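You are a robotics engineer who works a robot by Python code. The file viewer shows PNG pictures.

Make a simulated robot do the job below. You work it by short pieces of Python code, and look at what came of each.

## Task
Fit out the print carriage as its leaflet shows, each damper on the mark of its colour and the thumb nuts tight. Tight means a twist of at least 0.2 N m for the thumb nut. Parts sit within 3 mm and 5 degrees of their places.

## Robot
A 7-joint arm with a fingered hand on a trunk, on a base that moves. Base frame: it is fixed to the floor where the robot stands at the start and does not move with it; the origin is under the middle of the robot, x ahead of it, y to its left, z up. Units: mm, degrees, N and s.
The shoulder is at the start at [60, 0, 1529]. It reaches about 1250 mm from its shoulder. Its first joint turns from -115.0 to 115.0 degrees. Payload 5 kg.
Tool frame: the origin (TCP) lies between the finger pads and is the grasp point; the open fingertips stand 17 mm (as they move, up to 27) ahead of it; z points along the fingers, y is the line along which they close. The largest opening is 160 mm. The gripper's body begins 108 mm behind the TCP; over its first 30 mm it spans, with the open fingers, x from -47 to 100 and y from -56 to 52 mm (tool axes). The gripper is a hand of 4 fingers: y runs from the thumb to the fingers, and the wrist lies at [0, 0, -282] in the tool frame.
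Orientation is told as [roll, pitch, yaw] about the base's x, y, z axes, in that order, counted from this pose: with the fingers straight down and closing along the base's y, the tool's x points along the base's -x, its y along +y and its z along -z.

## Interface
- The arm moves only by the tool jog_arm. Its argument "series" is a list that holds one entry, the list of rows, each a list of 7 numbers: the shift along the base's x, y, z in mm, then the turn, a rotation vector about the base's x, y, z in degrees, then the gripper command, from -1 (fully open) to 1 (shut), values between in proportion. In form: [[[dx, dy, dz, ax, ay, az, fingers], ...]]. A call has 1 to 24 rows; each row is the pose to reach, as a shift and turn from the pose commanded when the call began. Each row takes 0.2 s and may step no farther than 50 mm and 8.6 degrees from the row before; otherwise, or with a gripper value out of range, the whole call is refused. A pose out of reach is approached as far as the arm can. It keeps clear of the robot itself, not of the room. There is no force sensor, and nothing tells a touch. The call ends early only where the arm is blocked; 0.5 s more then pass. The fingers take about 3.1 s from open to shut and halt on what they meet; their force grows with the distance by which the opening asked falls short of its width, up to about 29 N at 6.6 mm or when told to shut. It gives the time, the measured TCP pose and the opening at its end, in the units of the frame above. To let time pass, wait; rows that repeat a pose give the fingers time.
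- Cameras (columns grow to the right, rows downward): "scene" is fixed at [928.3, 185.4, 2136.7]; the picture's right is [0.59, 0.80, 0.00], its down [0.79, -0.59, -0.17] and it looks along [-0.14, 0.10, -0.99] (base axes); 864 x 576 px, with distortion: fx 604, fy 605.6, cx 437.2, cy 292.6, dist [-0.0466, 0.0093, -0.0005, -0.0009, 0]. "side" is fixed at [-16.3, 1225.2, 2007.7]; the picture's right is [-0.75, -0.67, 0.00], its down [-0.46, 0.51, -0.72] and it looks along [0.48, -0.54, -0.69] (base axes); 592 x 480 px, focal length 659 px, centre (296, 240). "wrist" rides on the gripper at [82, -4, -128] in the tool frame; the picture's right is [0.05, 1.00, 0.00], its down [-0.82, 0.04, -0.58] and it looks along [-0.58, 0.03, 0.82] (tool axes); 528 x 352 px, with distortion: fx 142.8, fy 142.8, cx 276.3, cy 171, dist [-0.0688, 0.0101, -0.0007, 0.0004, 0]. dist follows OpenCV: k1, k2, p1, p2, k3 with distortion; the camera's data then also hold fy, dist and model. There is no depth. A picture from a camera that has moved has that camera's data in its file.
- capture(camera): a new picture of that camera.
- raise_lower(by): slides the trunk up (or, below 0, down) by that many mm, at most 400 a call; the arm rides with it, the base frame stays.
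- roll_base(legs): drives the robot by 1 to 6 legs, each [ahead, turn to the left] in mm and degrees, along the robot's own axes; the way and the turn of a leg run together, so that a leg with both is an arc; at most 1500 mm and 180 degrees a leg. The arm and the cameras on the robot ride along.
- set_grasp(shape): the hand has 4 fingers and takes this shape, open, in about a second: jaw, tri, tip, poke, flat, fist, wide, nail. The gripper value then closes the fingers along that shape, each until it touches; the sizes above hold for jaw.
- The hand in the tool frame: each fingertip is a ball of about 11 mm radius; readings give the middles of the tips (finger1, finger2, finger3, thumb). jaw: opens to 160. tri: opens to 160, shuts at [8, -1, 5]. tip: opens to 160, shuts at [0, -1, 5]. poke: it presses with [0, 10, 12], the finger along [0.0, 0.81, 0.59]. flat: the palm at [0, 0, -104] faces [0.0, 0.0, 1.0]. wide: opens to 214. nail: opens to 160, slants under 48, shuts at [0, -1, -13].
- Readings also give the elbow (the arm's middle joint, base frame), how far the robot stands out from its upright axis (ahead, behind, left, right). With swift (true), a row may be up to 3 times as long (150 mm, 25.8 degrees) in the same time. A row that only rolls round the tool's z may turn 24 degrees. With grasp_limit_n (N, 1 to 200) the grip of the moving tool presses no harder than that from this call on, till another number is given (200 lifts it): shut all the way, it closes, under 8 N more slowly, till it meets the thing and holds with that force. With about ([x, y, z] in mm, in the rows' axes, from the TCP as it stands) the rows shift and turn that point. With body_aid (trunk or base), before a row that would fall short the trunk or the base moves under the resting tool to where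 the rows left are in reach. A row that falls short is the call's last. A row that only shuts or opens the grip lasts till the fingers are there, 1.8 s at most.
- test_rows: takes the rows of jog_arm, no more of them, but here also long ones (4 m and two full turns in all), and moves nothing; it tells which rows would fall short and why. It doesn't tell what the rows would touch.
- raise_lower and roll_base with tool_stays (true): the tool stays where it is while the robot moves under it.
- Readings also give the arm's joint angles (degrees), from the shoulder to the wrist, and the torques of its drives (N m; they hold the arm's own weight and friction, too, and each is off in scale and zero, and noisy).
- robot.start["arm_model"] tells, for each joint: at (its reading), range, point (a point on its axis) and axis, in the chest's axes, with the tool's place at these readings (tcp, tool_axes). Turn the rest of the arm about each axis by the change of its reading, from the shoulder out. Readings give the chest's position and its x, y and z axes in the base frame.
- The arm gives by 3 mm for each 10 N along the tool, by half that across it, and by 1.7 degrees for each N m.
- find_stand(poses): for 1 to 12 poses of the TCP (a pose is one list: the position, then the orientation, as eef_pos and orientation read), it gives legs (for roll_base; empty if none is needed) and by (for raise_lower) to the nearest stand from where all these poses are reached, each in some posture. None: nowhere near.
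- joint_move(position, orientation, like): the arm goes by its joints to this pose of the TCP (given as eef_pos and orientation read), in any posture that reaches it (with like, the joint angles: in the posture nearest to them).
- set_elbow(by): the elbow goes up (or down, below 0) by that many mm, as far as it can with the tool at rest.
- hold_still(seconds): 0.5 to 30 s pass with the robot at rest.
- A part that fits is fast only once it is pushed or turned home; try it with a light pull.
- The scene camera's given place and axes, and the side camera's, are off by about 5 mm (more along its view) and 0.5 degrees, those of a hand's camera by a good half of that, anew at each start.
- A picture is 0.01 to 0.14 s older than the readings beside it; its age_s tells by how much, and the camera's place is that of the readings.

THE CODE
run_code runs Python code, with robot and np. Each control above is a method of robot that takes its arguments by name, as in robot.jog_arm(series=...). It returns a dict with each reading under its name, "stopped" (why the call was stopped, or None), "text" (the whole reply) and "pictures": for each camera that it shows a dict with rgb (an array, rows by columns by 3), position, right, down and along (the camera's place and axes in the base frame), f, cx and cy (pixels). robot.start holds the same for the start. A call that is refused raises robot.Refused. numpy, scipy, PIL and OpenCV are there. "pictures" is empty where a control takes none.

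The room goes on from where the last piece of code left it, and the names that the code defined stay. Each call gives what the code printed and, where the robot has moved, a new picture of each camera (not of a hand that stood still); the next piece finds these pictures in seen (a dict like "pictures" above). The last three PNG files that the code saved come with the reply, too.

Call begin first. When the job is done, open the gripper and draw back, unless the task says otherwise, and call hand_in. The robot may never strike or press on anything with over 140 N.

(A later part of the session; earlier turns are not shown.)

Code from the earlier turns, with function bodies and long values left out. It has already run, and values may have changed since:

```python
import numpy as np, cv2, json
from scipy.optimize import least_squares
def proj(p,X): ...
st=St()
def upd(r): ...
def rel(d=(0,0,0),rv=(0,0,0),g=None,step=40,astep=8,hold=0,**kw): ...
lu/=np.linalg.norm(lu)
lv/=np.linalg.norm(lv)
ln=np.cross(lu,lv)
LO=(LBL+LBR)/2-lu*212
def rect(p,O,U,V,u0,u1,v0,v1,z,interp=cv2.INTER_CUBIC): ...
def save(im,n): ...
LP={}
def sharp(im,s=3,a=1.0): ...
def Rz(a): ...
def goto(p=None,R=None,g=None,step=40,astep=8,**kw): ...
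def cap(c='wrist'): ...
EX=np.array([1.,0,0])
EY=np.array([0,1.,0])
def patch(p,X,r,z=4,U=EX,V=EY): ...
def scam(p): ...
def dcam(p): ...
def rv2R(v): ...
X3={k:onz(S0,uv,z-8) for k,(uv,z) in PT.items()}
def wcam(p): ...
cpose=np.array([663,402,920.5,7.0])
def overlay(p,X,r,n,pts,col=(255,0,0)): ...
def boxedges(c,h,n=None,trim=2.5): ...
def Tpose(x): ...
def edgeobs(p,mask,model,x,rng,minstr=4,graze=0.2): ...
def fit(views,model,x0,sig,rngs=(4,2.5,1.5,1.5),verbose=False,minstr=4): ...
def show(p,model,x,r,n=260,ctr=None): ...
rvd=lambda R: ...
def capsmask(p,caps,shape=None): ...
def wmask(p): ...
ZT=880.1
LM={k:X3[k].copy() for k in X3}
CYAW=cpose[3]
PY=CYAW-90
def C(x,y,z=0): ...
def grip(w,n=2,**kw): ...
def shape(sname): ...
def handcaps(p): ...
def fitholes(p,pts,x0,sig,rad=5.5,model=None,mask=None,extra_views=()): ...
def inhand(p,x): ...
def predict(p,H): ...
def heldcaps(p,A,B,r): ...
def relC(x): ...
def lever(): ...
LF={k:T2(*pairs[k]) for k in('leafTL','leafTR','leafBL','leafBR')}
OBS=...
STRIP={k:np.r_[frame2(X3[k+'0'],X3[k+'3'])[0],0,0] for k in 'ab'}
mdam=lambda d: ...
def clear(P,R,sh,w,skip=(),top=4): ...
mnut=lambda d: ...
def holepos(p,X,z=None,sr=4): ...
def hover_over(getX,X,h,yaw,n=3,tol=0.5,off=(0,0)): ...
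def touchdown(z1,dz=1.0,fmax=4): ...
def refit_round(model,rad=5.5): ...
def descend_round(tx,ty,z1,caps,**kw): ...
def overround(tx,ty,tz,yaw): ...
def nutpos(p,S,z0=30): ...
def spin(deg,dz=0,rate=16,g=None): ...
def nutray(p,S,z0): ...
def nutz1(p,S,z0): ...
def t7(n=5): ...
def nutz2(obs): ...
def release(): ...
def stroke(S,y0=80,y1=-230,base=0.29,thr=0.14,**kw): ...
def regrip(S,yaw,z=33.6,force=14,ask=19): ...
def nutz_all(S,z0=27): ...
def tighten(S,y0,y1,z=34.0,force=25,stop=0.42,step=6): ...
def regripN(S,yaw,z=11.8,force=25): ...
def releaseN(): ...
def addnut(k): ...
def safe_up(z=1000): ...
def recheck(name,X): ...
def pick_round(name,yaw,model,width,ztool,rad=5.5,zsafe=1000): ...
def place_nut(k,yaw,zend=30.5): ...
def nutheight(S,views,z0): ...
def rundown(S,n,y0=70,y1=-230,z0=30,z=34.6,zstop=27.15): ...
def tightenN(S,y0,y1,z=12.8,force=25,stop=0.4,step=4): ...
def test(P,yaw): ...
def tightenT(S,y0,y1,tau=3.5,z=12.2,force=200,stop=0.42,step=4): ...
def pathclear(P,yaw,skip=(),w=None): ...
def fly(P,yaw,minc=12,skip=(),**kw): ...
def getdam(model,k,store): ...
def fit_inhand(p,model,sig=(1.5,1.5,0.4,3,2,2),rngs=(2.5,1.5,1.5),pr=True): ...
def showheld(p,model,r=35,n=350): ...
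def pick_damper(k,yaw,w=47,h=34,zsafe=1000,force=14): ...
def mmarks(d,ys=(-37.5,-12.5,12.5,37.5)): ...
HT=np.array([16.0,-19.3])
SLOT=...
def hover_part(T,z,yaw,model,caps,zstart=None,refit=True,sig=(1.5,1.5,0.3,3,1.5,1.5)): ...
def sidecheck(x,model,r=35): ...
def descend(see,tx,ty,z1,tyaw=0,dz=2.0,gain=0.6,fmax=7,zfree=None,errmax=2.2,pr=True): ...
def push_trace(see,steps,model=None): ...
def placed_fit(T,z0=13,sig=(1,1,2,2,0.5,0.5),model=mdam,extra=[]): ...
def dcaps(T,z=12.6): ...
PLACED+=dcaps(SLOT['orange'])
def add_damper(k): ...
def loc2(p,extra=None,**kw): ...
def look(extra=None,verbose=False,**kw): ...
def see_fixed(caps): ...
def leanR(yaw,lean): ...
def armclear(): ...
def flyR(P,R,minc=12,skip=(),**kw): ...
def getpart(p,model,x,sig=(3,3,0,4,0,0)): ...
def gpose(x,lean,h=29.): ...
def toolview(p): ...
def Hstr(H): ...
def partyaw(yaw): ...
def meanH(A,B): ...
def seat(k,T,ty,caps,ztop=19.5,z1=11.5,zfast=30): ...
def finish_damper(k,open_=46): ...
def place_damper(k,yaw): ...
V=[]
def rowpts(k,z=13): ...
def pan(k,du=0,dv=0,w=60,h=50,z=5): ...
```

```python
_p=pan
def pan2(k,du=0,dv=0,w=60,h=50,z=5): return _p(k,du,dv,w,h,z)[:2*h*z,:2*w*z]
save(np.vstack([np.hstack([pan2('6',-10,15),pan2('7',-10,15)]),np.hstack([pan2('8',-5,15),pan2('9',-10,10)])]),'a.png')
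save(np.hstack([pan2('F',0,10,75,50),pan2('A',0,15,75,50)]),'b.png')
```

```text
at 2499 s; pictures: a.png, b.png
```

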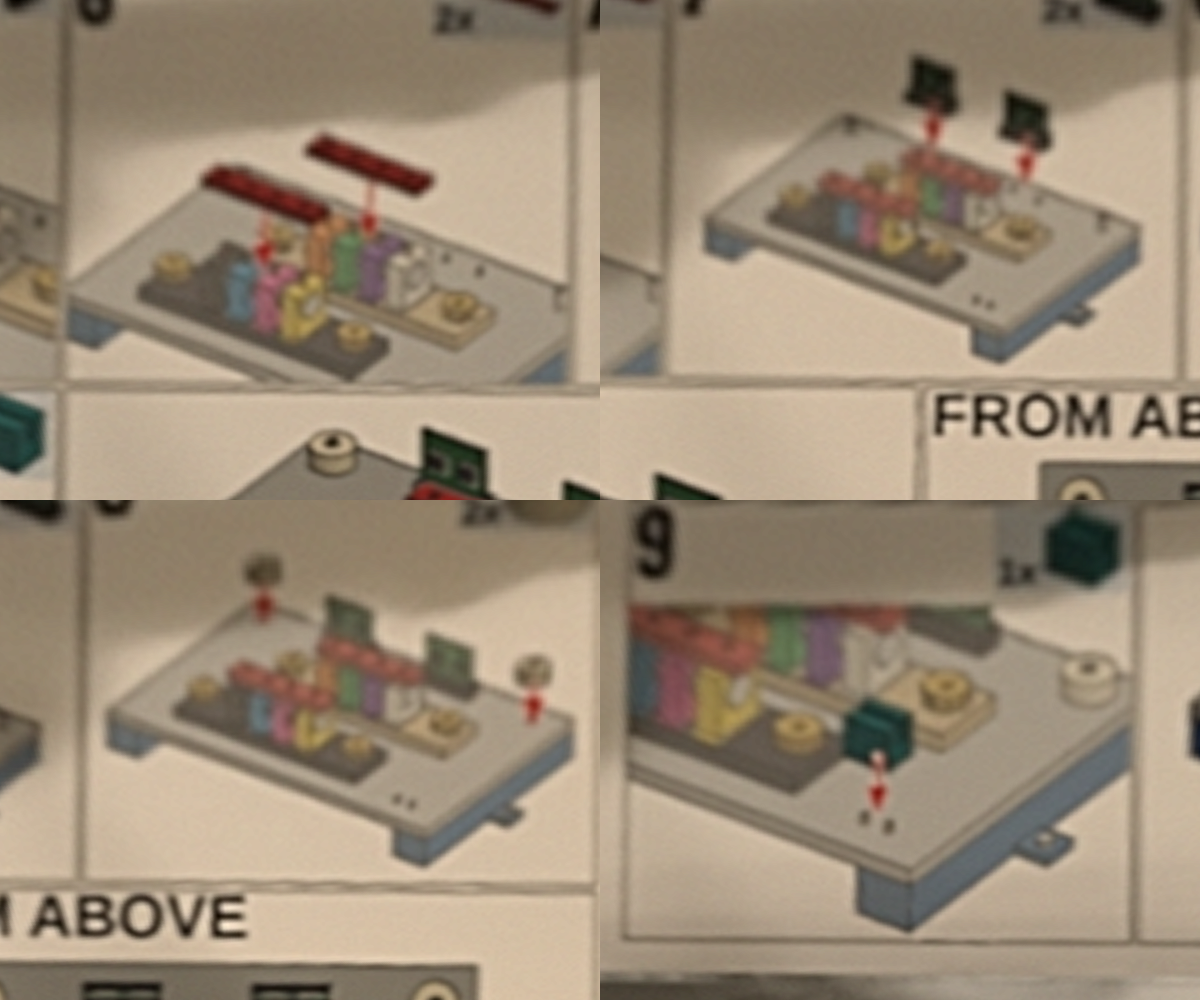

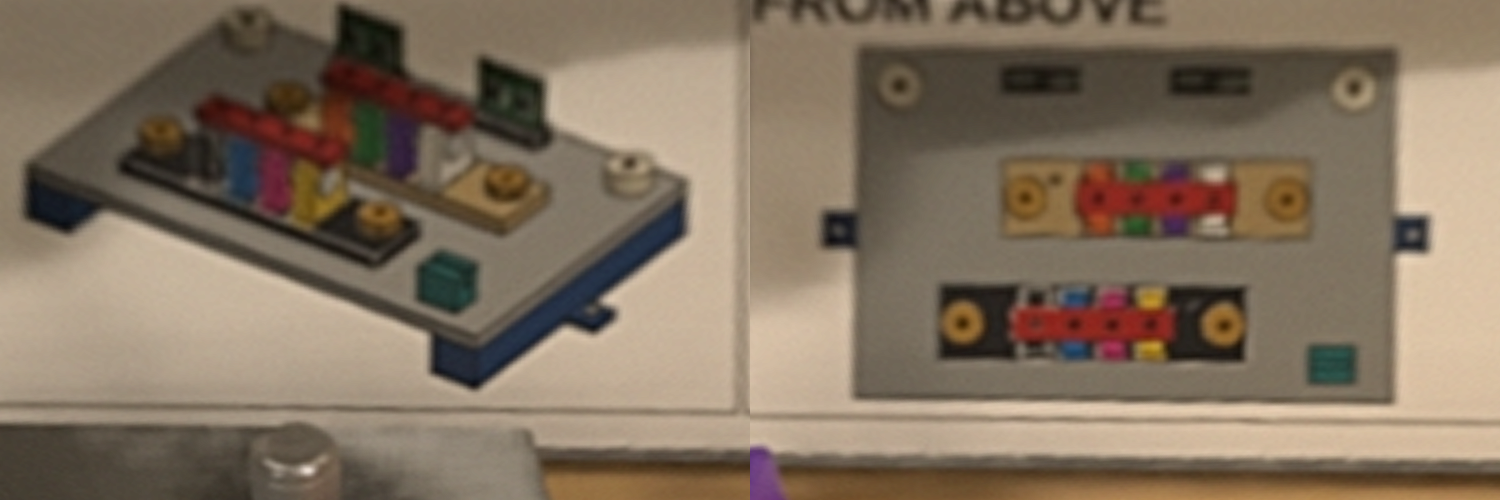

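```python
SD=[20,100,8.5]
def mstrip(d):
    w,L,h=d if len(d) else SD
    B=[((0,0,-h/2),(w/2,L/2,h/2))]
    return boxedges(*B[0],(4,20,1))+[B]
SH=[np.array([0,y,0.]) for y in(-37.5,-12.5,12.5,37.5)]
safe_up(1050); print(fly((660,600,1060),-30)); print(fly((840,690,1040),-69.9)); shape('nail'); grip(32,3,grasp_limit_n=6); upd(robot.set_elbow(by=300))
x=STRIP['a']; t,R=Tpose(x); VS=[]
for off,h,yw in [((0,-30,0),70,-69.9),((0,0,0),40,-69.9),((-25,-20,0),55,-20),((0,20,0),60,-110)]:
    P=t+R@np.array(off,float); P[2]=ZT+h; print(fly(P,yw,minc=10)); VS.append(look(verbose=True))
xs=fit([(wcam(p),wmask(p)) for p in VS],mstrip,np.r_[x,SD],[2,2,1.5,2,0,0,2,3,2],rngs=(2.5,1.5,1.2)); print(xs,st.fitinfo,st.fitsd)
save(np.vstack([np.hstack([show(wcam(p),mstrip,xs,60,500) for p in VS[:2]]),np.hstack([show(wcam(p),mstrip,xs,60,500) for p in VS[2:]])]),'a.png')
```

```text
(56.3, 'd_black')
(107.3, 'studPL')
(61.4, 'pul2')
loc [-0.54  0.39 -2.62  0.07  0.09 -0.08] sd [0.24 0.27 0.34] edges 0 0 pts 5 0.03 | read [-0.66 -0.44 -2.9 ]
(35.4, 'pul2')
loc [ 0.34  0.17 -2.23  0.11 -0.28  0.03] sd [0.12 0.09 0.29] edges 0 0 pts 6 0.03 | read [ 0.46  0.79 -0.7 ]
(34.8, 'pul2')
loc [ 1.17 -0.38  0.1   0.06  0.28  0.17] sd [0.08 0.08 0.07] edges 0 0 pts 9 0.03 | read [ 1.25 -0.23 -0.4 ]
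(46.1, 'pul2')
loc [-0.26  0.83 -0.84  0.08 -0.21  0.09] sd [0.24 0.15 0.32] edges 0 0 pts 5 0.05 | read [0.95 0.51 0.1 ]
[865.9  654.85 888.56  20.12   0.     0.    22.01 103.73   7.91] [(48, 0.07), (44, 0.11), (70, 0.08), (19, 0.12)] [0.12 0.22 0.28 0.14 0.   0.   0.15 0.47 0.53]
at 2517 s; pictures: scene, wrist, side, a.png
```

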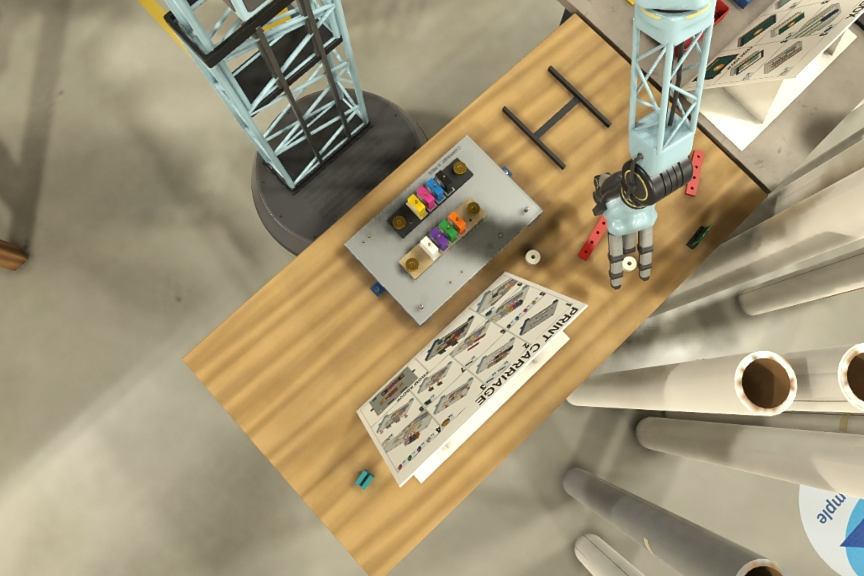

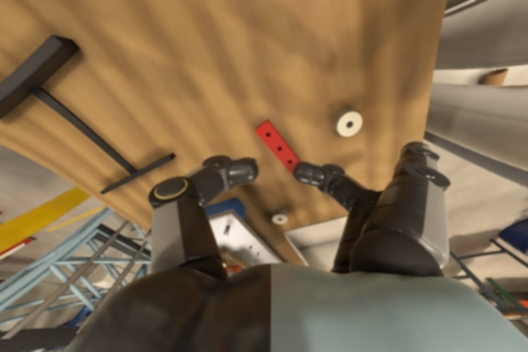

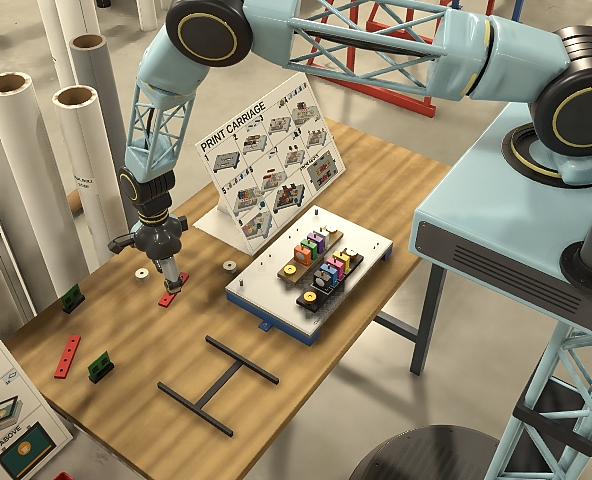

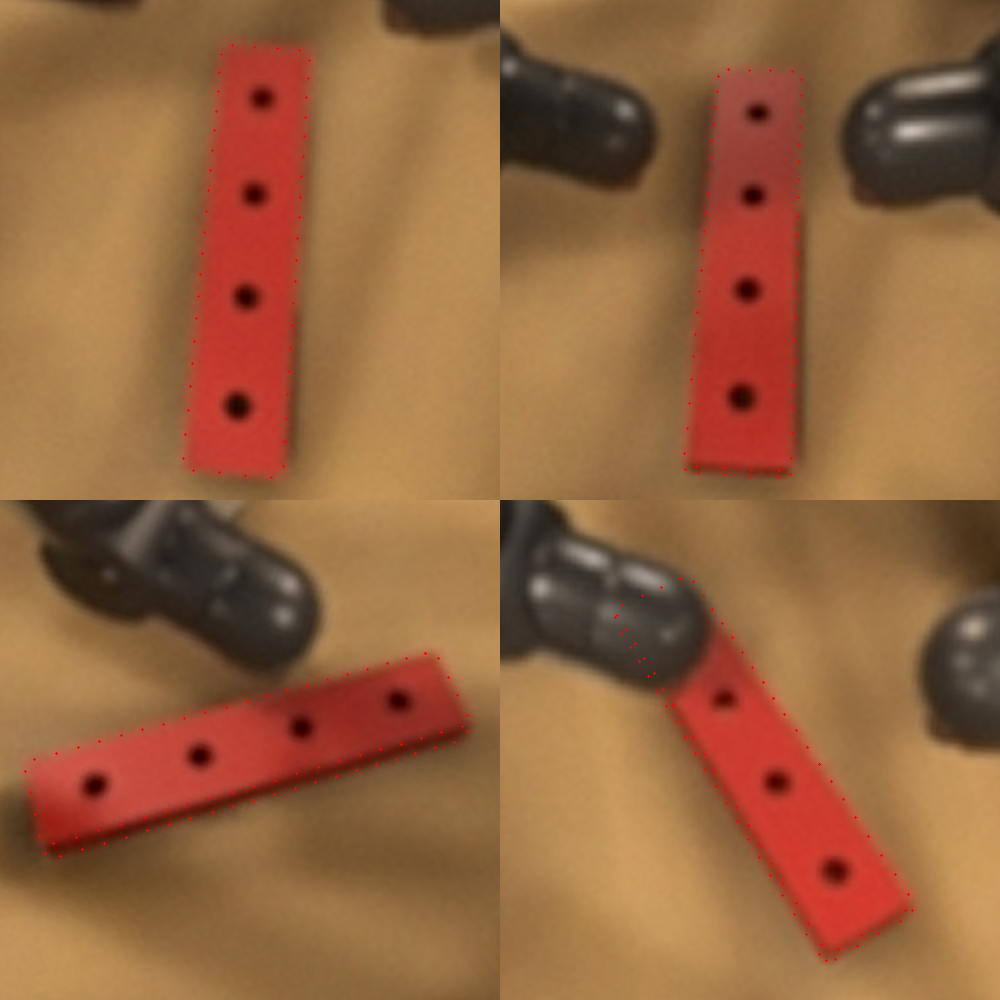

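```python
SD=[22,103.7,8.0]
def getstrip(k,off):
    def f(p,X):
        x=fitholes(p,SH,STRIP[k],[3,3,0,3,0,0],rad=4.6,model=mstrip); STRIP[k]=x; t,R=Tpose(x); return t+R@[0,off,0]
    return f
def fit_strip_inhand(p,sig=(1.5,1.5,1.5,3,3,3),pr=True):
    q=toolview(p); x=fitholes(q,SH,predict(q,st.H),sig,rad=4.6,model=mstrip); H=inhand(q,x)
    if pr: print('in hand',Hstr(H),st.fitinfo,'sd',st.fitsd[:6],'w',p['r']['gripper_width'])
    return H
def pre_strip(k,yaw,off):
    t,R=Tpose(STRIP[k]); X=t+R@[0,off,0]; g=getstrip(k,off)
    print(fly(np.r_[X[:2],ZT+60],yaw,minc=10)); g(look(),X); yaw=yaw+((STRIP[k][3]-90-yaw+90)%180-90); st.yaw=yaw
    print('clear',clear(np.r_[X[:2],ZT-2],yaw,'nail',33,('strip'+k,)))
    goto(np.r_[X[:2],ZT+24],yaw,step=15); X=hover_over(g,X,ZT+22,yaw,off=(0,0.8)); rel((0,0,-15),step=8); X=hover_over(g,X,ZT+5,yaw,n=1,off=(0,0.8))
    touchdown(st.cp[2]-9.5,fmax=3.5); rel((0,0,1.0)); p=look(); g(p,X); st.H=inhand(p,STRIP[k]); print('before',Hstr(st.H),st.fitinfo)
    return p
STRIP['a']=xs[:6].copy(); STRIP['a'][2]=888.7
p=pre_strip('a',-69.9,-8); save(showheld(p,mstrip,65,600),'a.png')
```

```text
(51.7, 'pul2')
clear [(7.0, 'pul2'), (36.5, 'plate'), (65.8, 'studPL'), (76.0, 'pul1')]
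hover [868.73 647.08 888.7 ] left [ 0.38 -0.36  0.84] sd [0.08 0.12 0.29]
hover [868.74 647.09 888.7 ] left [ 0.45 -0.14  0.75] sd [0.1  0.2  0.37]
[(4.0, 2.9, 0.0), (3.0, 1.5, -0.8), (2.0, 1.6, 1.2), (1.0, 0.1, -0.6), (0.0, -1.3, -0.2), (-1.0, -2.0, 1.9), (-2.0, -2.0, 2.0), (-3.0, -2.3, 5.3)]
before [-7.66 -0.67 10.64 90.03 -0.05  0.24] (4, np.float64(0.05), 44, np.float64(0.16))
at 2527 s; pictures: scene, wrist, side, a.png
```

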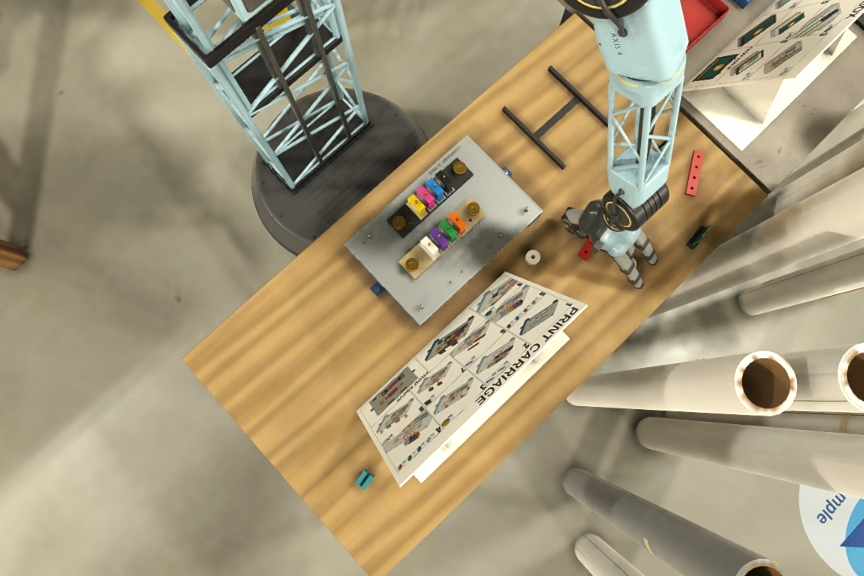

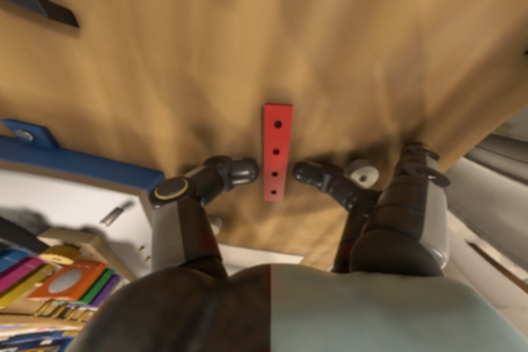

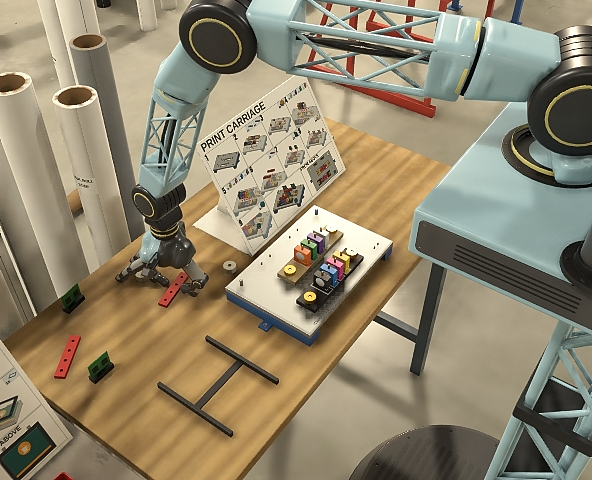

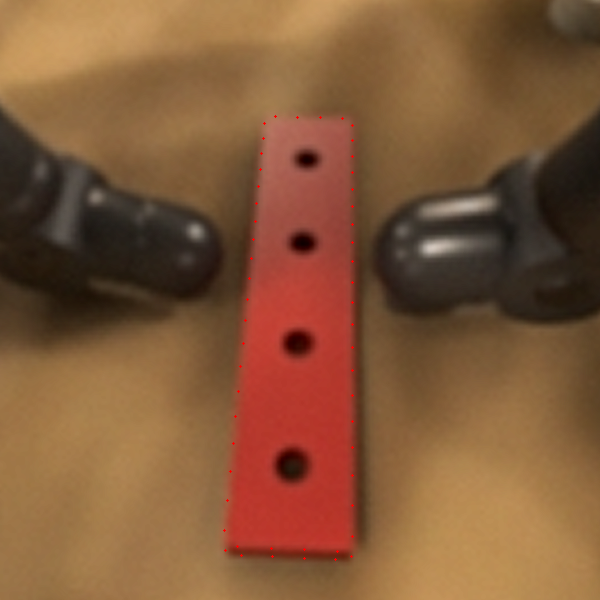

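```python
def take_strip(k):
    for i in range(4): LM.pop(k+str(i),None)
    OBS.pop('strip'+k,None)
    grip(0,3,grasp_limit_n=6); p=look(); ims=[]; st.H=fit_strip_inhand(p); ims.append(showheld(p,mstrip,65,450)); print(p['r']['fingertips'])
    rel((0,0,24),step=8); p=look(); st.H=fit_strip_inhand(p,(2,2,2,4,6,6)); ims.append(showheld(p,mstrip,65,450))
    grip(0,1,grasp_limit_n=12); rel((0,0,25),step=13); p=look(); st.H=fit_strip_inhand(p,(2,2,2,4,6,6)); ims.append(showheld(p,mstrip,65,450)); print(p['r']['fingertips'])
    save(np.hstack(ims),'a.png')
take_strip('a'); print(holepos(st.p,X3['pul2'])-X3['pul2'])
```

```text
in hand [-7.71 -1.5  11.45 89.84  0.29  0.7 ] (4, np.float64(0.1), 36, np.float64(0.17)) sd [0.29 0.05 0.53 0.09 0.44 2.37] w 19.1
[[29.9, 122.6, -13.2], [-1.0, 18.1, -11.9], [-29.9, 121.1, -12.8], [0.2, -23.9, -14.0]]
in hand [-7.23 -1.69 10.34 89.9  -0.29  0.76] (4, np.float64(0.16), 33, np.float64(0.15)) sd [0.31 0.05 0.58 0.09 0.48 3.31] w 16.0
in hand [-5.74 -1.76  8.21 89.88 -0.63  0.02] (4, np.float64(0.68), 34, np.float64(0.1)) sd [0.55 0.06 0.91 0.1  0.57 3.59] w 14.4
[[30.4, 95.1, 3.7], [-0.9, 16.8, -12.3], [-30.6, 94.1, 4.4], [-0.3, -21.6, -14.0]]
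[ 0.01 -0.    0.  ]
at 2531 s; pictures: scene, wrist, side, a.png
```

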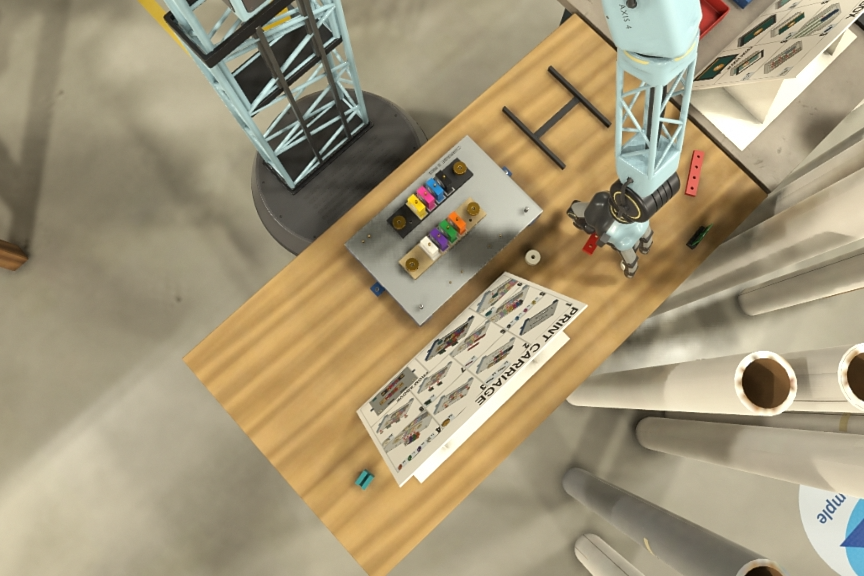

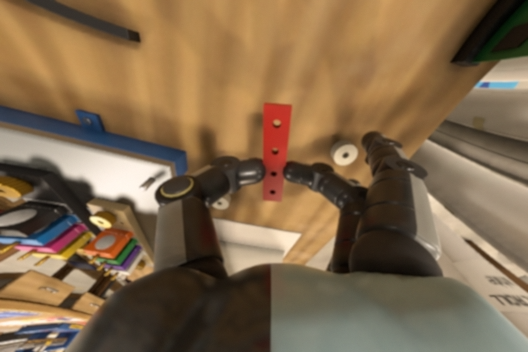

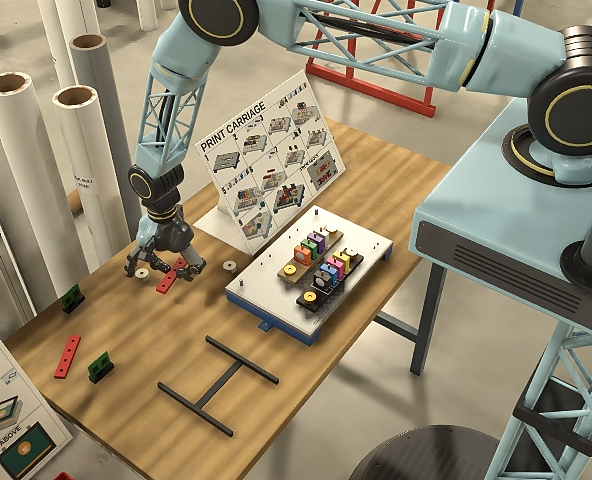

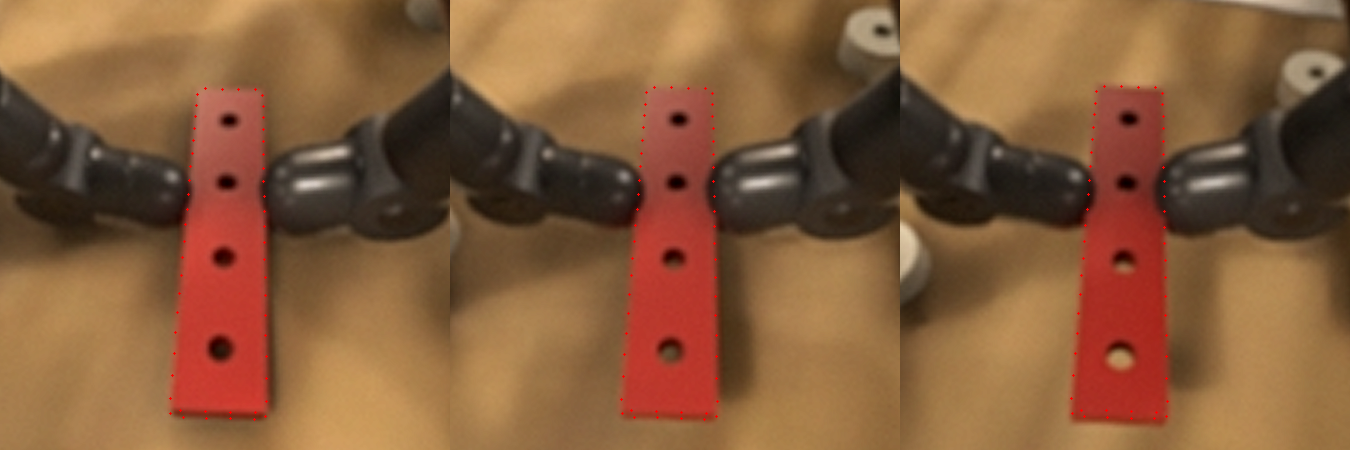

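```python
def redimg(p):
    q=dict(p); a=p['rgb'].astype(np.float32); g=np.clip(a[...,0]-a[...,1]+30,0,255); q['rgb']=np.dstack([g,g,g]).astype(np.uint8); return q
def hole_red(p,X,sr=2.0,rad=4.8):
    im,uu,vv,q=patch(p,np.array(X,float),12); g=(im[...,0]-im[...,1])*1.0; c=np.zeros(2)
    for it in range(10):
        d=np.hypot(uu-c[0],vv-c[1]); ring=(d>rad)&(d<rad+1.5); ins=d<rad
        A=np.c_[np.ones(ring.sum()),uu[ring],vv[ring]]; k=np.linalg.lstsq(A,g[ring],rcond=None)[0]; s_=k[0]+k[1]*uu+k[2]*vv
        w=np.clip(((s_-g)/s_-0.12)/0.4,0,1)*ins
        if w.sum()<=0: return None,0
        c=np.array([(w*uu).sum(),(w*vv).sum()])/w.sum()
    return proj(p,X+c[0]*EX+c[1]*EY)[0],float(((s_-g)*ins).max())
def fitstrip(views,x0,sig,holes=True):
    x=np.array(x0,float); x0=x.copy(); sig=np.array(sig,float); fr=sig>0
    for rng in(2.5,1.5,1.2):
        t,R=Tpose(x); O=[]
        for P in SH:
            uv,pk=hole_red(views[0][0],R@P+t)
            if holes and uv is not None and pk>15: O.append((P,uv))
        EO=[edgeobs(redimg(c),m_,mstrip,x,rng) for c,m_ in views]
        def f(y,raw=False):
            z=x.copy(); z[fr]=y; t,R=Tpose(z); Pw=mstrip([])[0]@R.T+t
            a=np.concatenate([proj(views[0][0],R@P+t)[0]-uv for P,uv in O]) if O else np.zeros(0)
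            b=[((proj(c,Pw[eo[0]])-eo[1])*eo[2]).sum(1) if len(eo[0]) else np.zeros(0) for (c,m_),eo in zip(views,EO)]
            if raw: return a,b
            k=max(1,rng-0.5); r=np.r_[a/0.15,np.concatenate(b)/0.3]/k; r=np.sign(r)*np.sqrt(2*np.log1p(r*r/2))*k; r[len(a):]*=0.6
            return np.r_[r,(y-x0[fr])/sig[fr]]
        o=least_squares(f,x[fr]); x[fr]=o.x
    a,b=f(o.x,True); st.fitinfo=(np.round(a,2),[(len(r),round(float(np.median(np.abs(r))),2) if len(r) else 0) for r in b])
    st.fitsd=np.zeros(6); st.fitsd[fr]=np.sqrt(np.diag(np.linalg.inv(o.jac.T@o.jac))); return x
def fit_strip_inhand(p,sig=(1.5,1.5,1.5,3,3,3),pr=True):
    q=toolview(p); x=fitstrip([(wcam(q),wmask(q))],predict(q,st.H),sig); H=inhand(q,x)
    if pr: print('in hand',Hstr(H),st.fitinfo,'sd',st.fitsd[:6],'w',p['r']['gripper_width'])
    return H
# calibration on the table views
for p in VS[:3]:
    print(fitstrip([(wcam(p),wmask(p))],STRIP['a'],[3,3,3,3,4,4])-STRIP['a'],st.fitinfo)
for i in range(2):
    p=look(); st.H=fit_strip_inhand(p,(2,2,2,4,3,3))
```

```text
[-0.06  0.08 -0.22 -0.01 -0.4   0.18] (array([-0.02,  0.05,  0.  ,  0.03, -0.01,  0.03,  0.01, -0.14]), [(48, 0.04)])
[-0.06  0.17  0.32  0.11  0.07  0.49] (array([ 0.07,  0.03,  0.02, -0.14, -0.1 ,  0.02,  0.05,  0.02]), [(44, 0.07)])
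[-0.05  0.1  -0.2  -0.09  0.09 -7.46] (array([ 0.01, -0.11, -0.02, -0.3 , -0.07, -0.09, -0.03, -0.07]), [(70, 0.41)])
in hand [-7.38 -1.82  9.37 89.82 -1.51 -0.27] (array([ 0.07, -0.03,  0.05, -0.23, -0.11,  0.05, -0.06,  0.02]), [(35, 0.1)]) sd [0.31 0.06 0.59 0.12 0.51 2.36] w 14.4
in hand [-7.51 -1.82  9.64 89.83 -1.29 -0.24] (array([ 0.06, -0.02,  0.09, -0.2 , -0.12,  0.04, -0.06,  0.02]), [(35, 0.16)]) sd [0.31 0.07 0.6  0.12 0.51 2.43] w 14.4
at 2531 s; pictures: none, as the robot has not moved
```

```python
STRCAPS=[((0,-44,-4),(0,44,-4),14)]
def sidestrip(x,sig=(1.5,1.5,1.5,2,3,2),r=65):
    p=st.p; d=dcam(cap('side')); c=scam(cap('scene')); hb=[(p['vp']+p['vR']@[0,0,-140.],p['vp']+p['vR']@[0,0,-300.],58)]
    md=capsmask(d,handcaps(p)[:-1]); ms=capsmask(c,handcaps(p)[:-1]+hb)
    x2=fitstrip([(wcam(p),wmask(p)),(d,md),(c,ms)],x,sig); print('multi',relC(x2),st.fitinfo,st.fitsd)
    save(np.hstack([show(wcam(p),mstrip,x2,r,480),show(d,mstrip,x2,r,480),show(c,mstrip,x2,r,480)]),'a.png'); return x2
safe_up(1040); print(fly((760,600,1050),PY)); print(fly(C(HT[0],HT[1]+80,130),PY)); print(fly(C(HT[0],HT[1]-8,120),PY)); upd(robot.set_elbow(by=300))
p=look(); st.H=fit_strip_inhand(p,(1,1,1,2,2,2))
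x,ty=hover_part(HT,88,PY,mstrip,STRCAPS,zstart=105,refit=False); print(ty); st.H=fit_strip_inhand(st.p,(1,1,1,2,2,2)); x=predict(st.p,st.H); print(relC(x)); x2=sidestrip(x); print(Hstr(inhand(st.p,x2)))
```

```text
(106.0, 'leaflet')
(66.3, 'leaflet')
(60.8, 'd_purple')
in hand [-7.84 -1.61  9.65 89.96 -1.4  -0.02] (array([ 0.07, -0.05, -0.12, -0.06,  0.01, -0.09, -0.08,  0.13]), [(35, 0.2)]) sd [0.28 0.07 0.51 0.13 0.46 1.8 ] w 14.3
loc [ 0.1   1.16  0.93 -0.29 -0.07  0.01] sd [0.19 0.17 0.16] edges 61 0.06 pts 4 0.04 | read [-0.87  1.46  1.63]
hover [ 16.45 -18.51  88.07   0.02  -0.29  -0.04]
0
in hand [-8.24 -2.71  8.34 89.71  0.45 -0.69] (array([ 0.12, -0.09, -0.28,  0.15,  0.  ,  0.48,  0.02, -0.1 ]), [(33, 0.24)]) sd [0.3  0.07 0.6  0.14 0.53 1.87] w 12.9
[ 15.35 -18.09  86.77  -0.23   1.55  -0.7 ]
multi [ 15.34 -18.81  85.15  -0.24   0.32  -0.95] (array([ 0.09, -0.09, -0.29, -0.01, -0.02,  0.29, -0.02, -0.06]), [(34, 0.33), (45, 0.37), (1, 0.38)]) [0.08 0.21 0.4  0.13 0.37 1.7 ]
[-7.48 -2.73  6.74 89.71 -0.78 -0.94]
at 2541 s; pictures: scene, wrist, side, a.png
```

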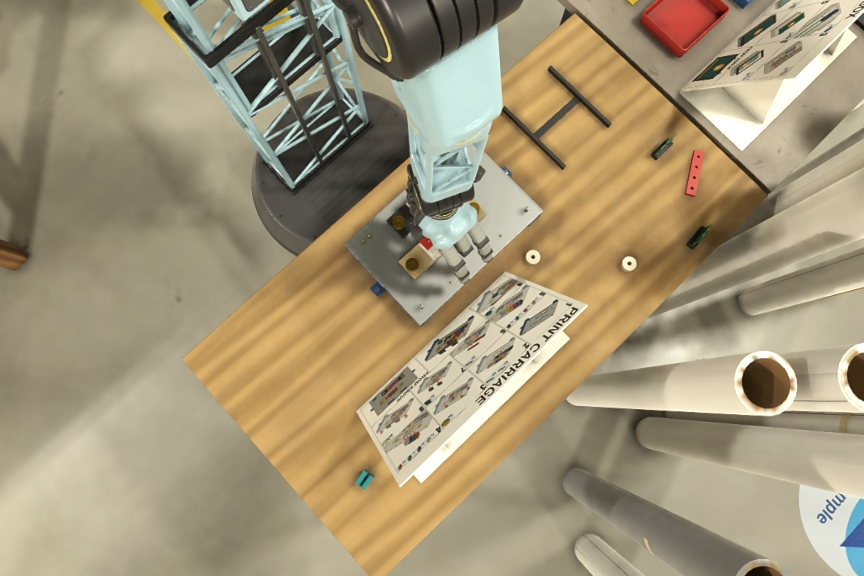

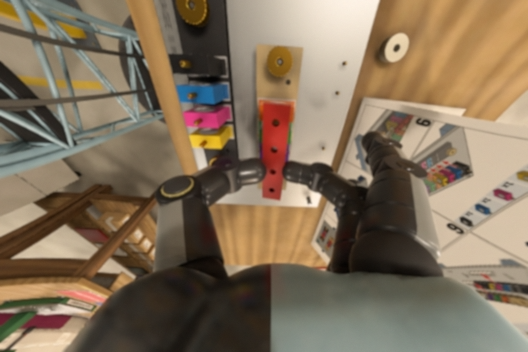

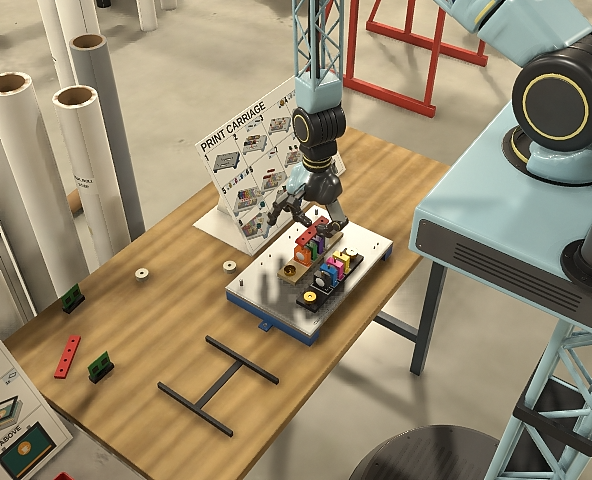

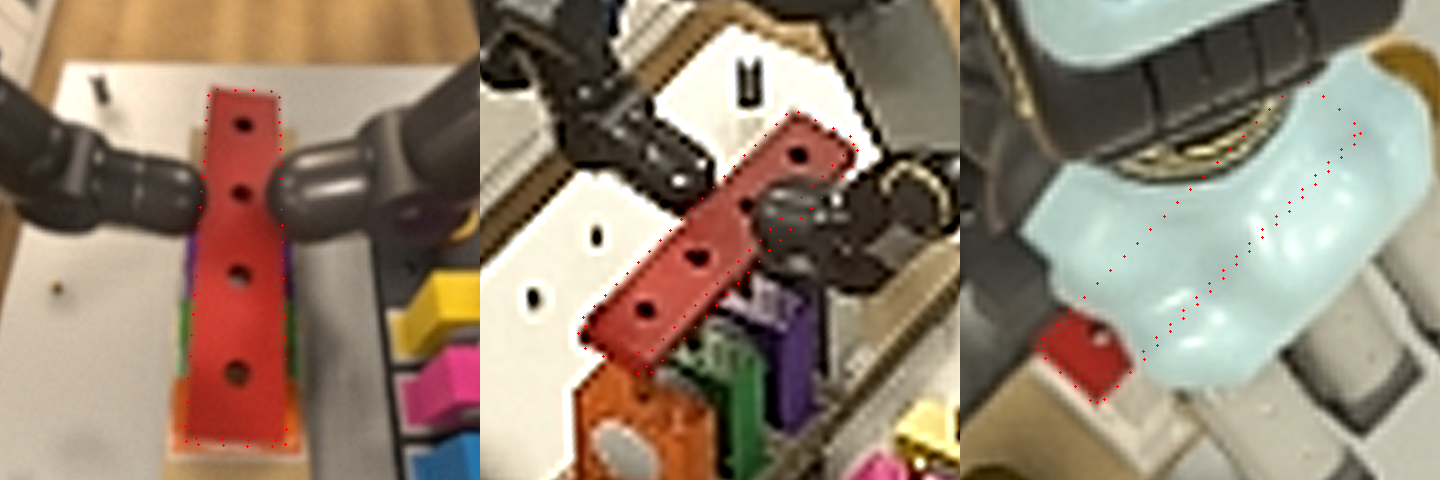

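```python
st.H=meanH(st.H,inhand(st.p,x2))
def see_strip(verbose=False):
    p=cap(); ex=sum([heldcaps(p,*c) for c in STRCAPS],[]); p['y']=loc2(p,ex+PLACED,verbose=verbose); st.p=p
    H=fit_strip_inhand(p,(0.5,1.5,0.7,2,1,1),pr=False); st.H=H; return predict(p,H)
def corr(x,tx,ty,tz,tyaw,gain=1.0,lev=True):
    t,R=Tpose(x); a=rvd(Rz(CYAW+tyaw)@R.T)*gain*np.array([lev*0.6,lev*0.6,1]); d=C(tx,ty,tz)-t; d[:2]*=gain; off=t-st.p['vp']; return d+off-rv2R(a)@off,a
d,a=corr(predict(st.p,st.H),*HT,75,0,0.9); print(d,a)
rel(d,a,step=6,grasp_limit_n=7); x=see_strip(True); print(relC(x),Hstr(st.H),st.r['gripper_width'],st.r['fingertips']); x2=sidestrip(x)
```

```text
[  0.65  -0.75 -10.91] [-0.55  0.39  0.21]
loc [ 0.35  0.91  0.7   0.08  0.22 -0.2 ] sd [0.16 0.16 0.18] edges 63 0.08 pts 4 0.03 | read [0.29 0.62 0.14]
[ 16.35 -19.43  74.77  -0.3    0.6   -0.24] [-7.97 -2.58  7.49 89.65 -0.39 -0.93] 12.9 [[30.4, 95.1, 3.7], [0.0, 16.1, -12.7], [-30.6, 94.1, 4.4], [-0.3, -22.1, -13.6]]
multi [ 16.34 -19.75  74.09  -0.3    0.09  -0.45] (array([ 0.11, -0.12, -0.26, -0.01, -0.07,  0.03,  0.02, -0.  ]), [(34, 0.32), (46, 0.29), (1, 0.0)]) [0.08 0.19 0.36 0.13 0.34 1.62]
at 2542 s; pictures: scene, wrist, side, a.png
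```

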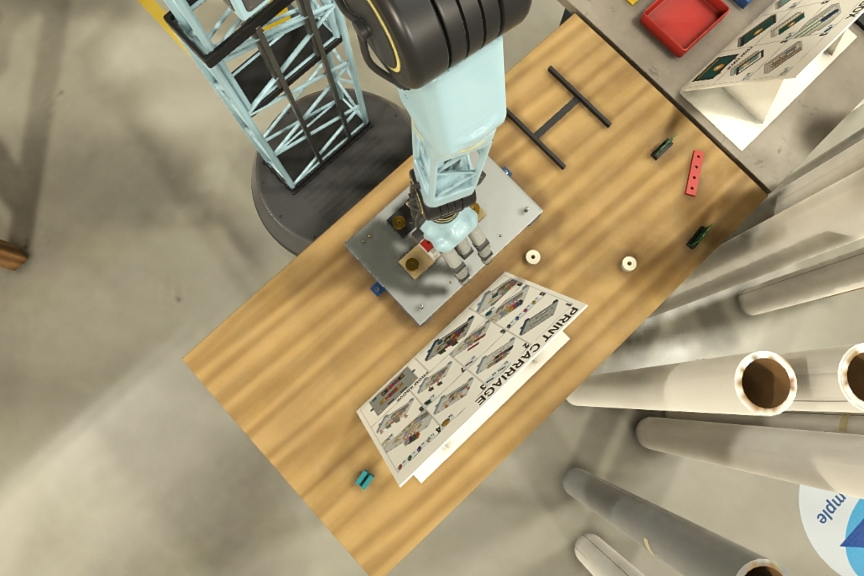

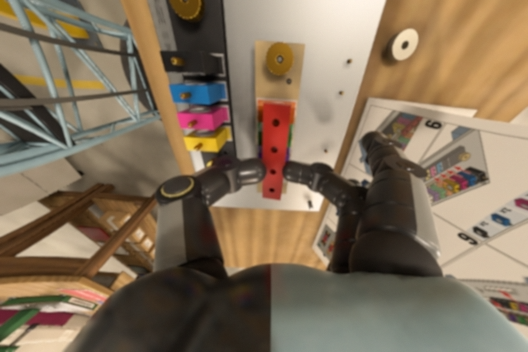

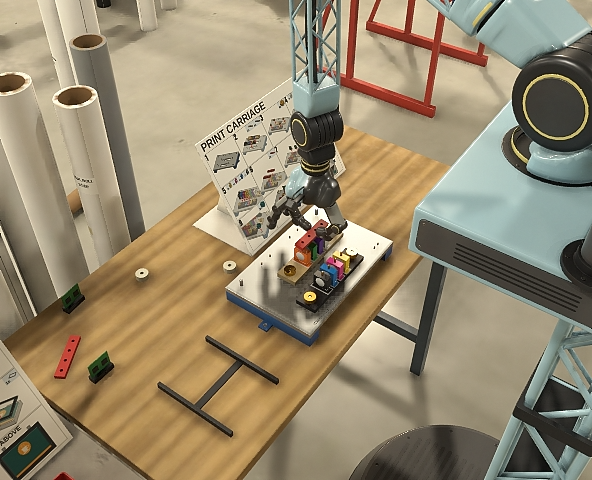

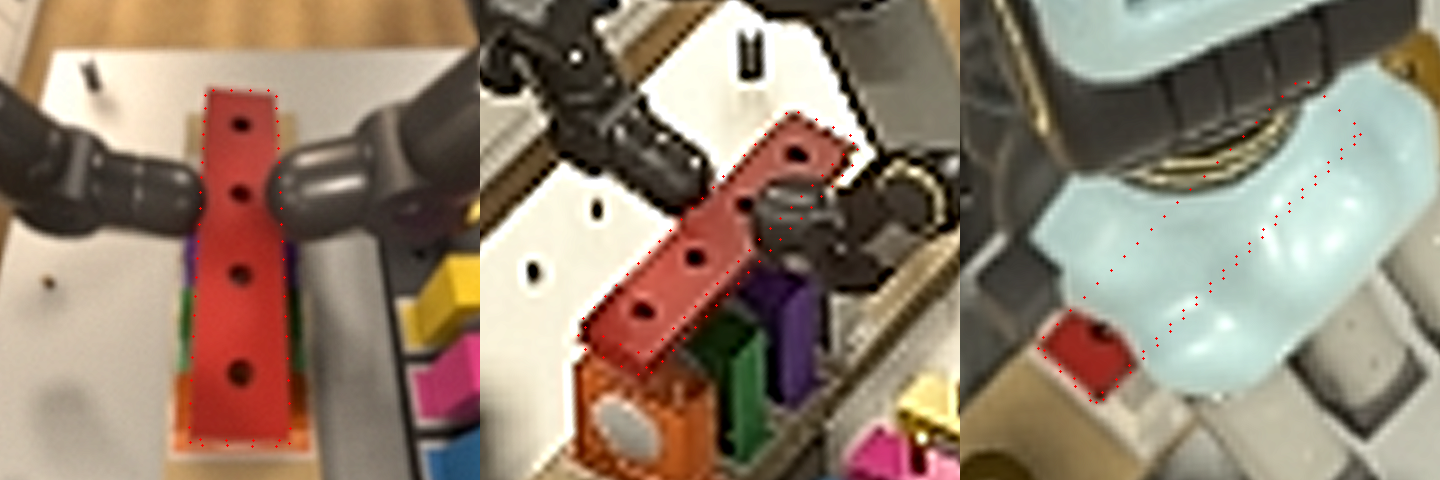

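```python
st.H=meanH(st.H,inhand(st.p,x2))
def lower_strip(T,tyaw,z1=58.5,zfree=70,fmax=7,dz=1.2):
    see=see_fixed(STRCAPS); x=see(); j0=None; tr=[]
    for i in range(25):
        c=relC(x)
        if c[2]<z1+0.4: break
        d,a=corr(x,*T,max(z1,c[2]-dz),tyaw,0.6 if c[2]>zfree else 0.1,lev=False); rel(d,a); x=see(); c=relC(x)
        j=st.r['joint torques'][1]; ze=st.p['y'][2]
        if j0 is None: j0=j; z0=ze
        F=(j-j0)/lever(); H=fit_strip_inhand(st.p,(0.5,1.5,1.0,2,3,1),pr=False); cc=relC(predict(st.p,H))
        tr.append('(%.1f %.1f z%.1f yaw%.1f F%.0f e%.1f | %.1f p%.1f w%.1f)'%(c[0]-T[0],c[1]-T[1],c[2],c[3],F,ze-z0,cc[2],cc[4],st.r['gripper_width']))
        if F>fmax or ze-z0>2.2 or abs(cc[4])>3: tr.append('contact'); break
    print('\n'.join(tr)); return x
x=lower_strip(HT,0); x2=sidestrip(x,(1.5,1.5,3,2,4,2))
```

```text
(-0.3 0.2 z72.4 yaw-0.3 F0 e0.0 | 72.4 p0.4 w12.5)
(-0.1 -0.2 z72.3 yaw0.1 F-2 e1.1 | 72.2 p0.4 w12.4)
(-0.2 -0.2 z71.0 yaw0.2 F-2 e1.1 | 70.7 p0.1 w12.4)
(-0.1 -0.2 z70.3 yaw0.1 F-0 e1.6 | 70.0 p0.1 w12.3)
(-0.1 -0.1 z68.1 yaw0.1 F-2 e0.6 | 67.6 p-0.2 w12.3)
(-0.0 -0.2 z67.2 yaw0.1 F-2 e0.8 | 66.7 p-0.1 w12.3)
(0.1 -0.2 z66.3 yaw0.2 F-2 e1.1 | 65.7 p0.3 w12.3)
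(-0.1 -0.1 z64.1 yaw0.1 F-2 e0.1 | 63.5 p-0.0 w12.3)
(-0.1 -0.2 z63.5 yaw0.2 F-2 e0.8 | 63.1 p0.1 w12.3)
(-0.2 -0.2 z63.4 yaw0.2 F2 e1.8 | 63.0 p-0.1 w12.4)
(-0.3 -0.2 z62.7 yaw0.2 F2 e2.4 | 62.6 p0.1 w13.1)
contact
multi [ 16.08 -19.89  61.92   0.21  -0.31  -1.75] (array([-0.03, -0.12, -0.24,  0.05,  0.04, -0.02,  0.05, -0.02]), [(34, 0.34), (47, 0.31), (2, 0.05)]) [0.08 0.19 0.37 0.12 0.34 1.55]
at 2548 s; pictures: scene, wrist, side, a.png
```

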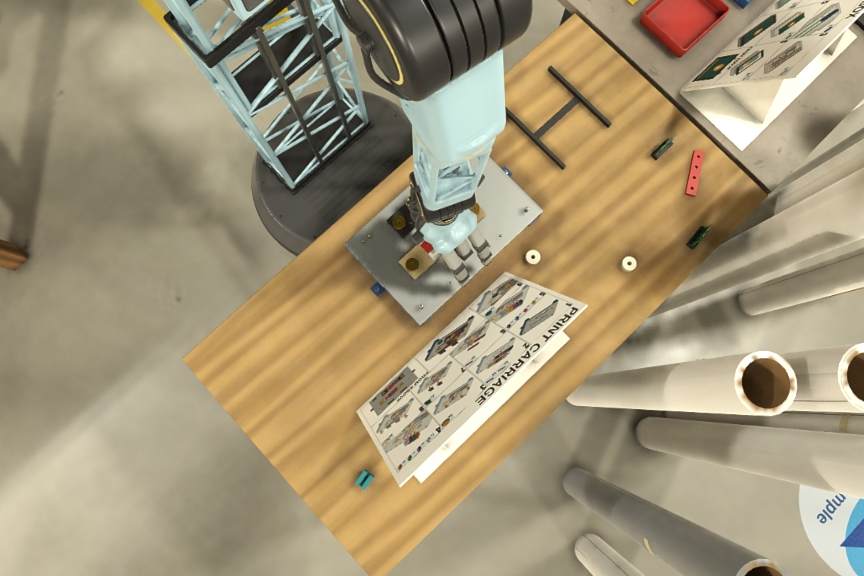

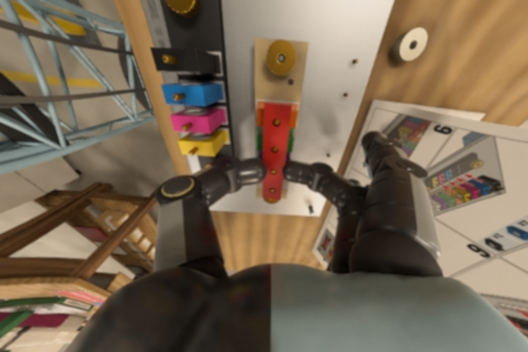

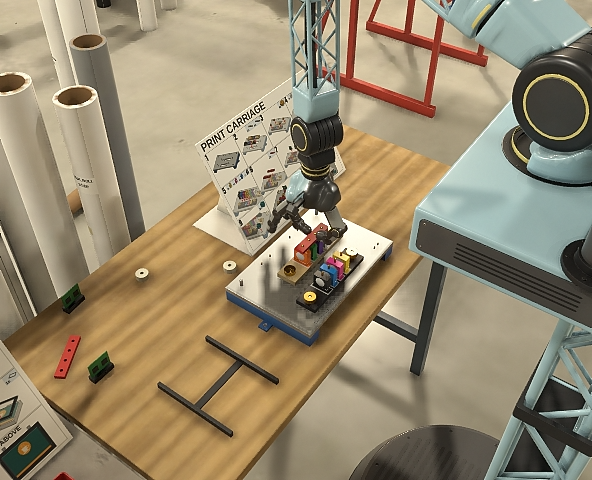

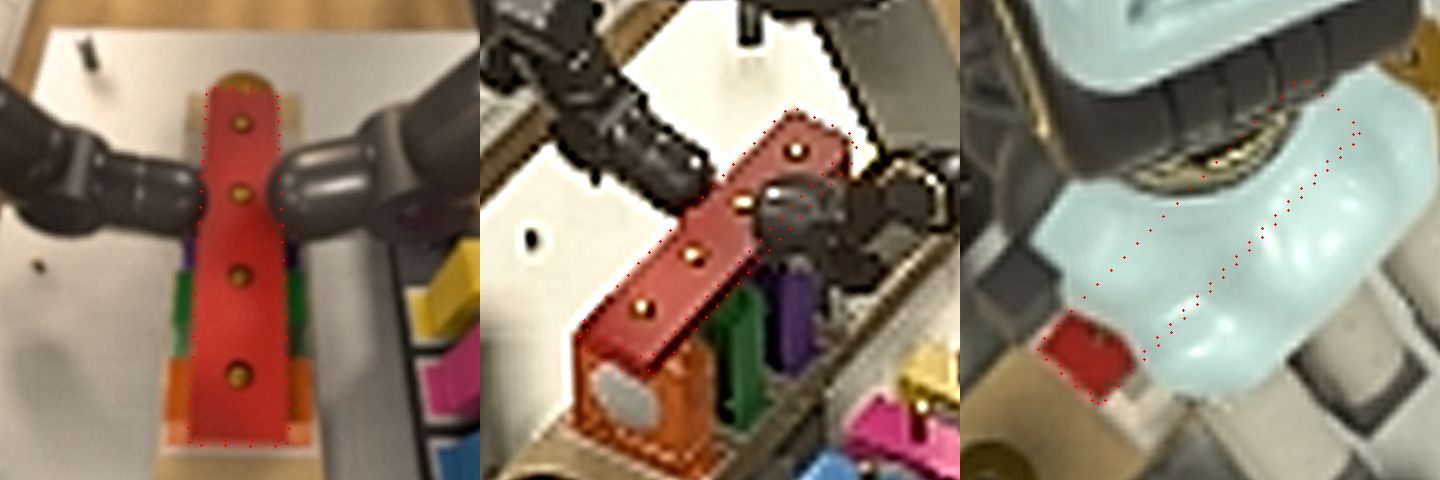

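```python
def stripz(p,T,z0,tyaw=0):
    d=dcam(cap('side')); md=capsmask(d,handcaps(p)[:-1])
    x=fitstrip([(wcam(p),wmask(p)),(d,md)],np.r_[C(*T,z0),CYAW+tyaw,0,0],(1,0.3,3,1,3,1),holes=False); return relC(x),x
def push_strip(T,steps,z0=62,tyaw=0):
    j0=None
    for dz in steps:
        rel((0,0,dz)); see_fixed(STRCAPS)(); p=st.p; j=(st.r['joint torques'][1]+upd(robot.hold_still(seconds=0.5))['joint torques'][1])/2
        c,x=stripz(p,T,z0,tyaw); z0=c[2]
        print('cmd %.1f tcp %.1f e %.1f j/l %.1f w %.1f'%(st.cp[2]-cpose[2],p['vp'][2]-cpose[2],p['y'][2],j/lever(),st.r['gripper_width']),c,st.fitinfo[1])
    return x
grip(0,1,grasp_limit_n=14); x=push_strip(HT,[0.01,-1.5,-1.5,-1.5]); x2=sidestrip(x,(0.01,)*6)
```

```text
cmd 53.2 tcp 55.1 e 1.9 j/l -84.2 w 12.8 [ 16.24 -19.29  61.57  -0.17  -0.7   -0.51] [(34, 0.39), (48, 0.21)]
cmd 51.7 tcp 54.3 e 2.5 j/l -82.2 w 12.9 [ 16.53 -19.34  61.22  -0.2   -0.58  -0.27] [(32, 0.26), (49, 0.26)]
cmd 50.2 tcp 53.7 e 3.5 j/l -80.1 w 13.5 [ 16.74 -19.37  60.85  -0.13  -0.47  -0.13] [(33, 0.33), (49, 0.29)]
cmd 48.7 tcp 53.0 e 4.2 j/l -76.5 w 14.2 [ 16.93 -19.41  60.51  -0.13  -0.58  -0.08] [(33, 0.32), (48, 0.26)]
multi [ 16.93 -19.41  60.51  -0.13  -0.58  -0.08] (array([-0.17, -0.46, -0.16, -0.44, -0.01, -0.76, -0.03, -0.84]), [(33, 0.33), (48, 0.29), (1, 0.14)]) [0.01 0.01 0.01 0.01 0.01 0.01]
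at 2552 s; pictures: scene, wrist, side, a.png
```

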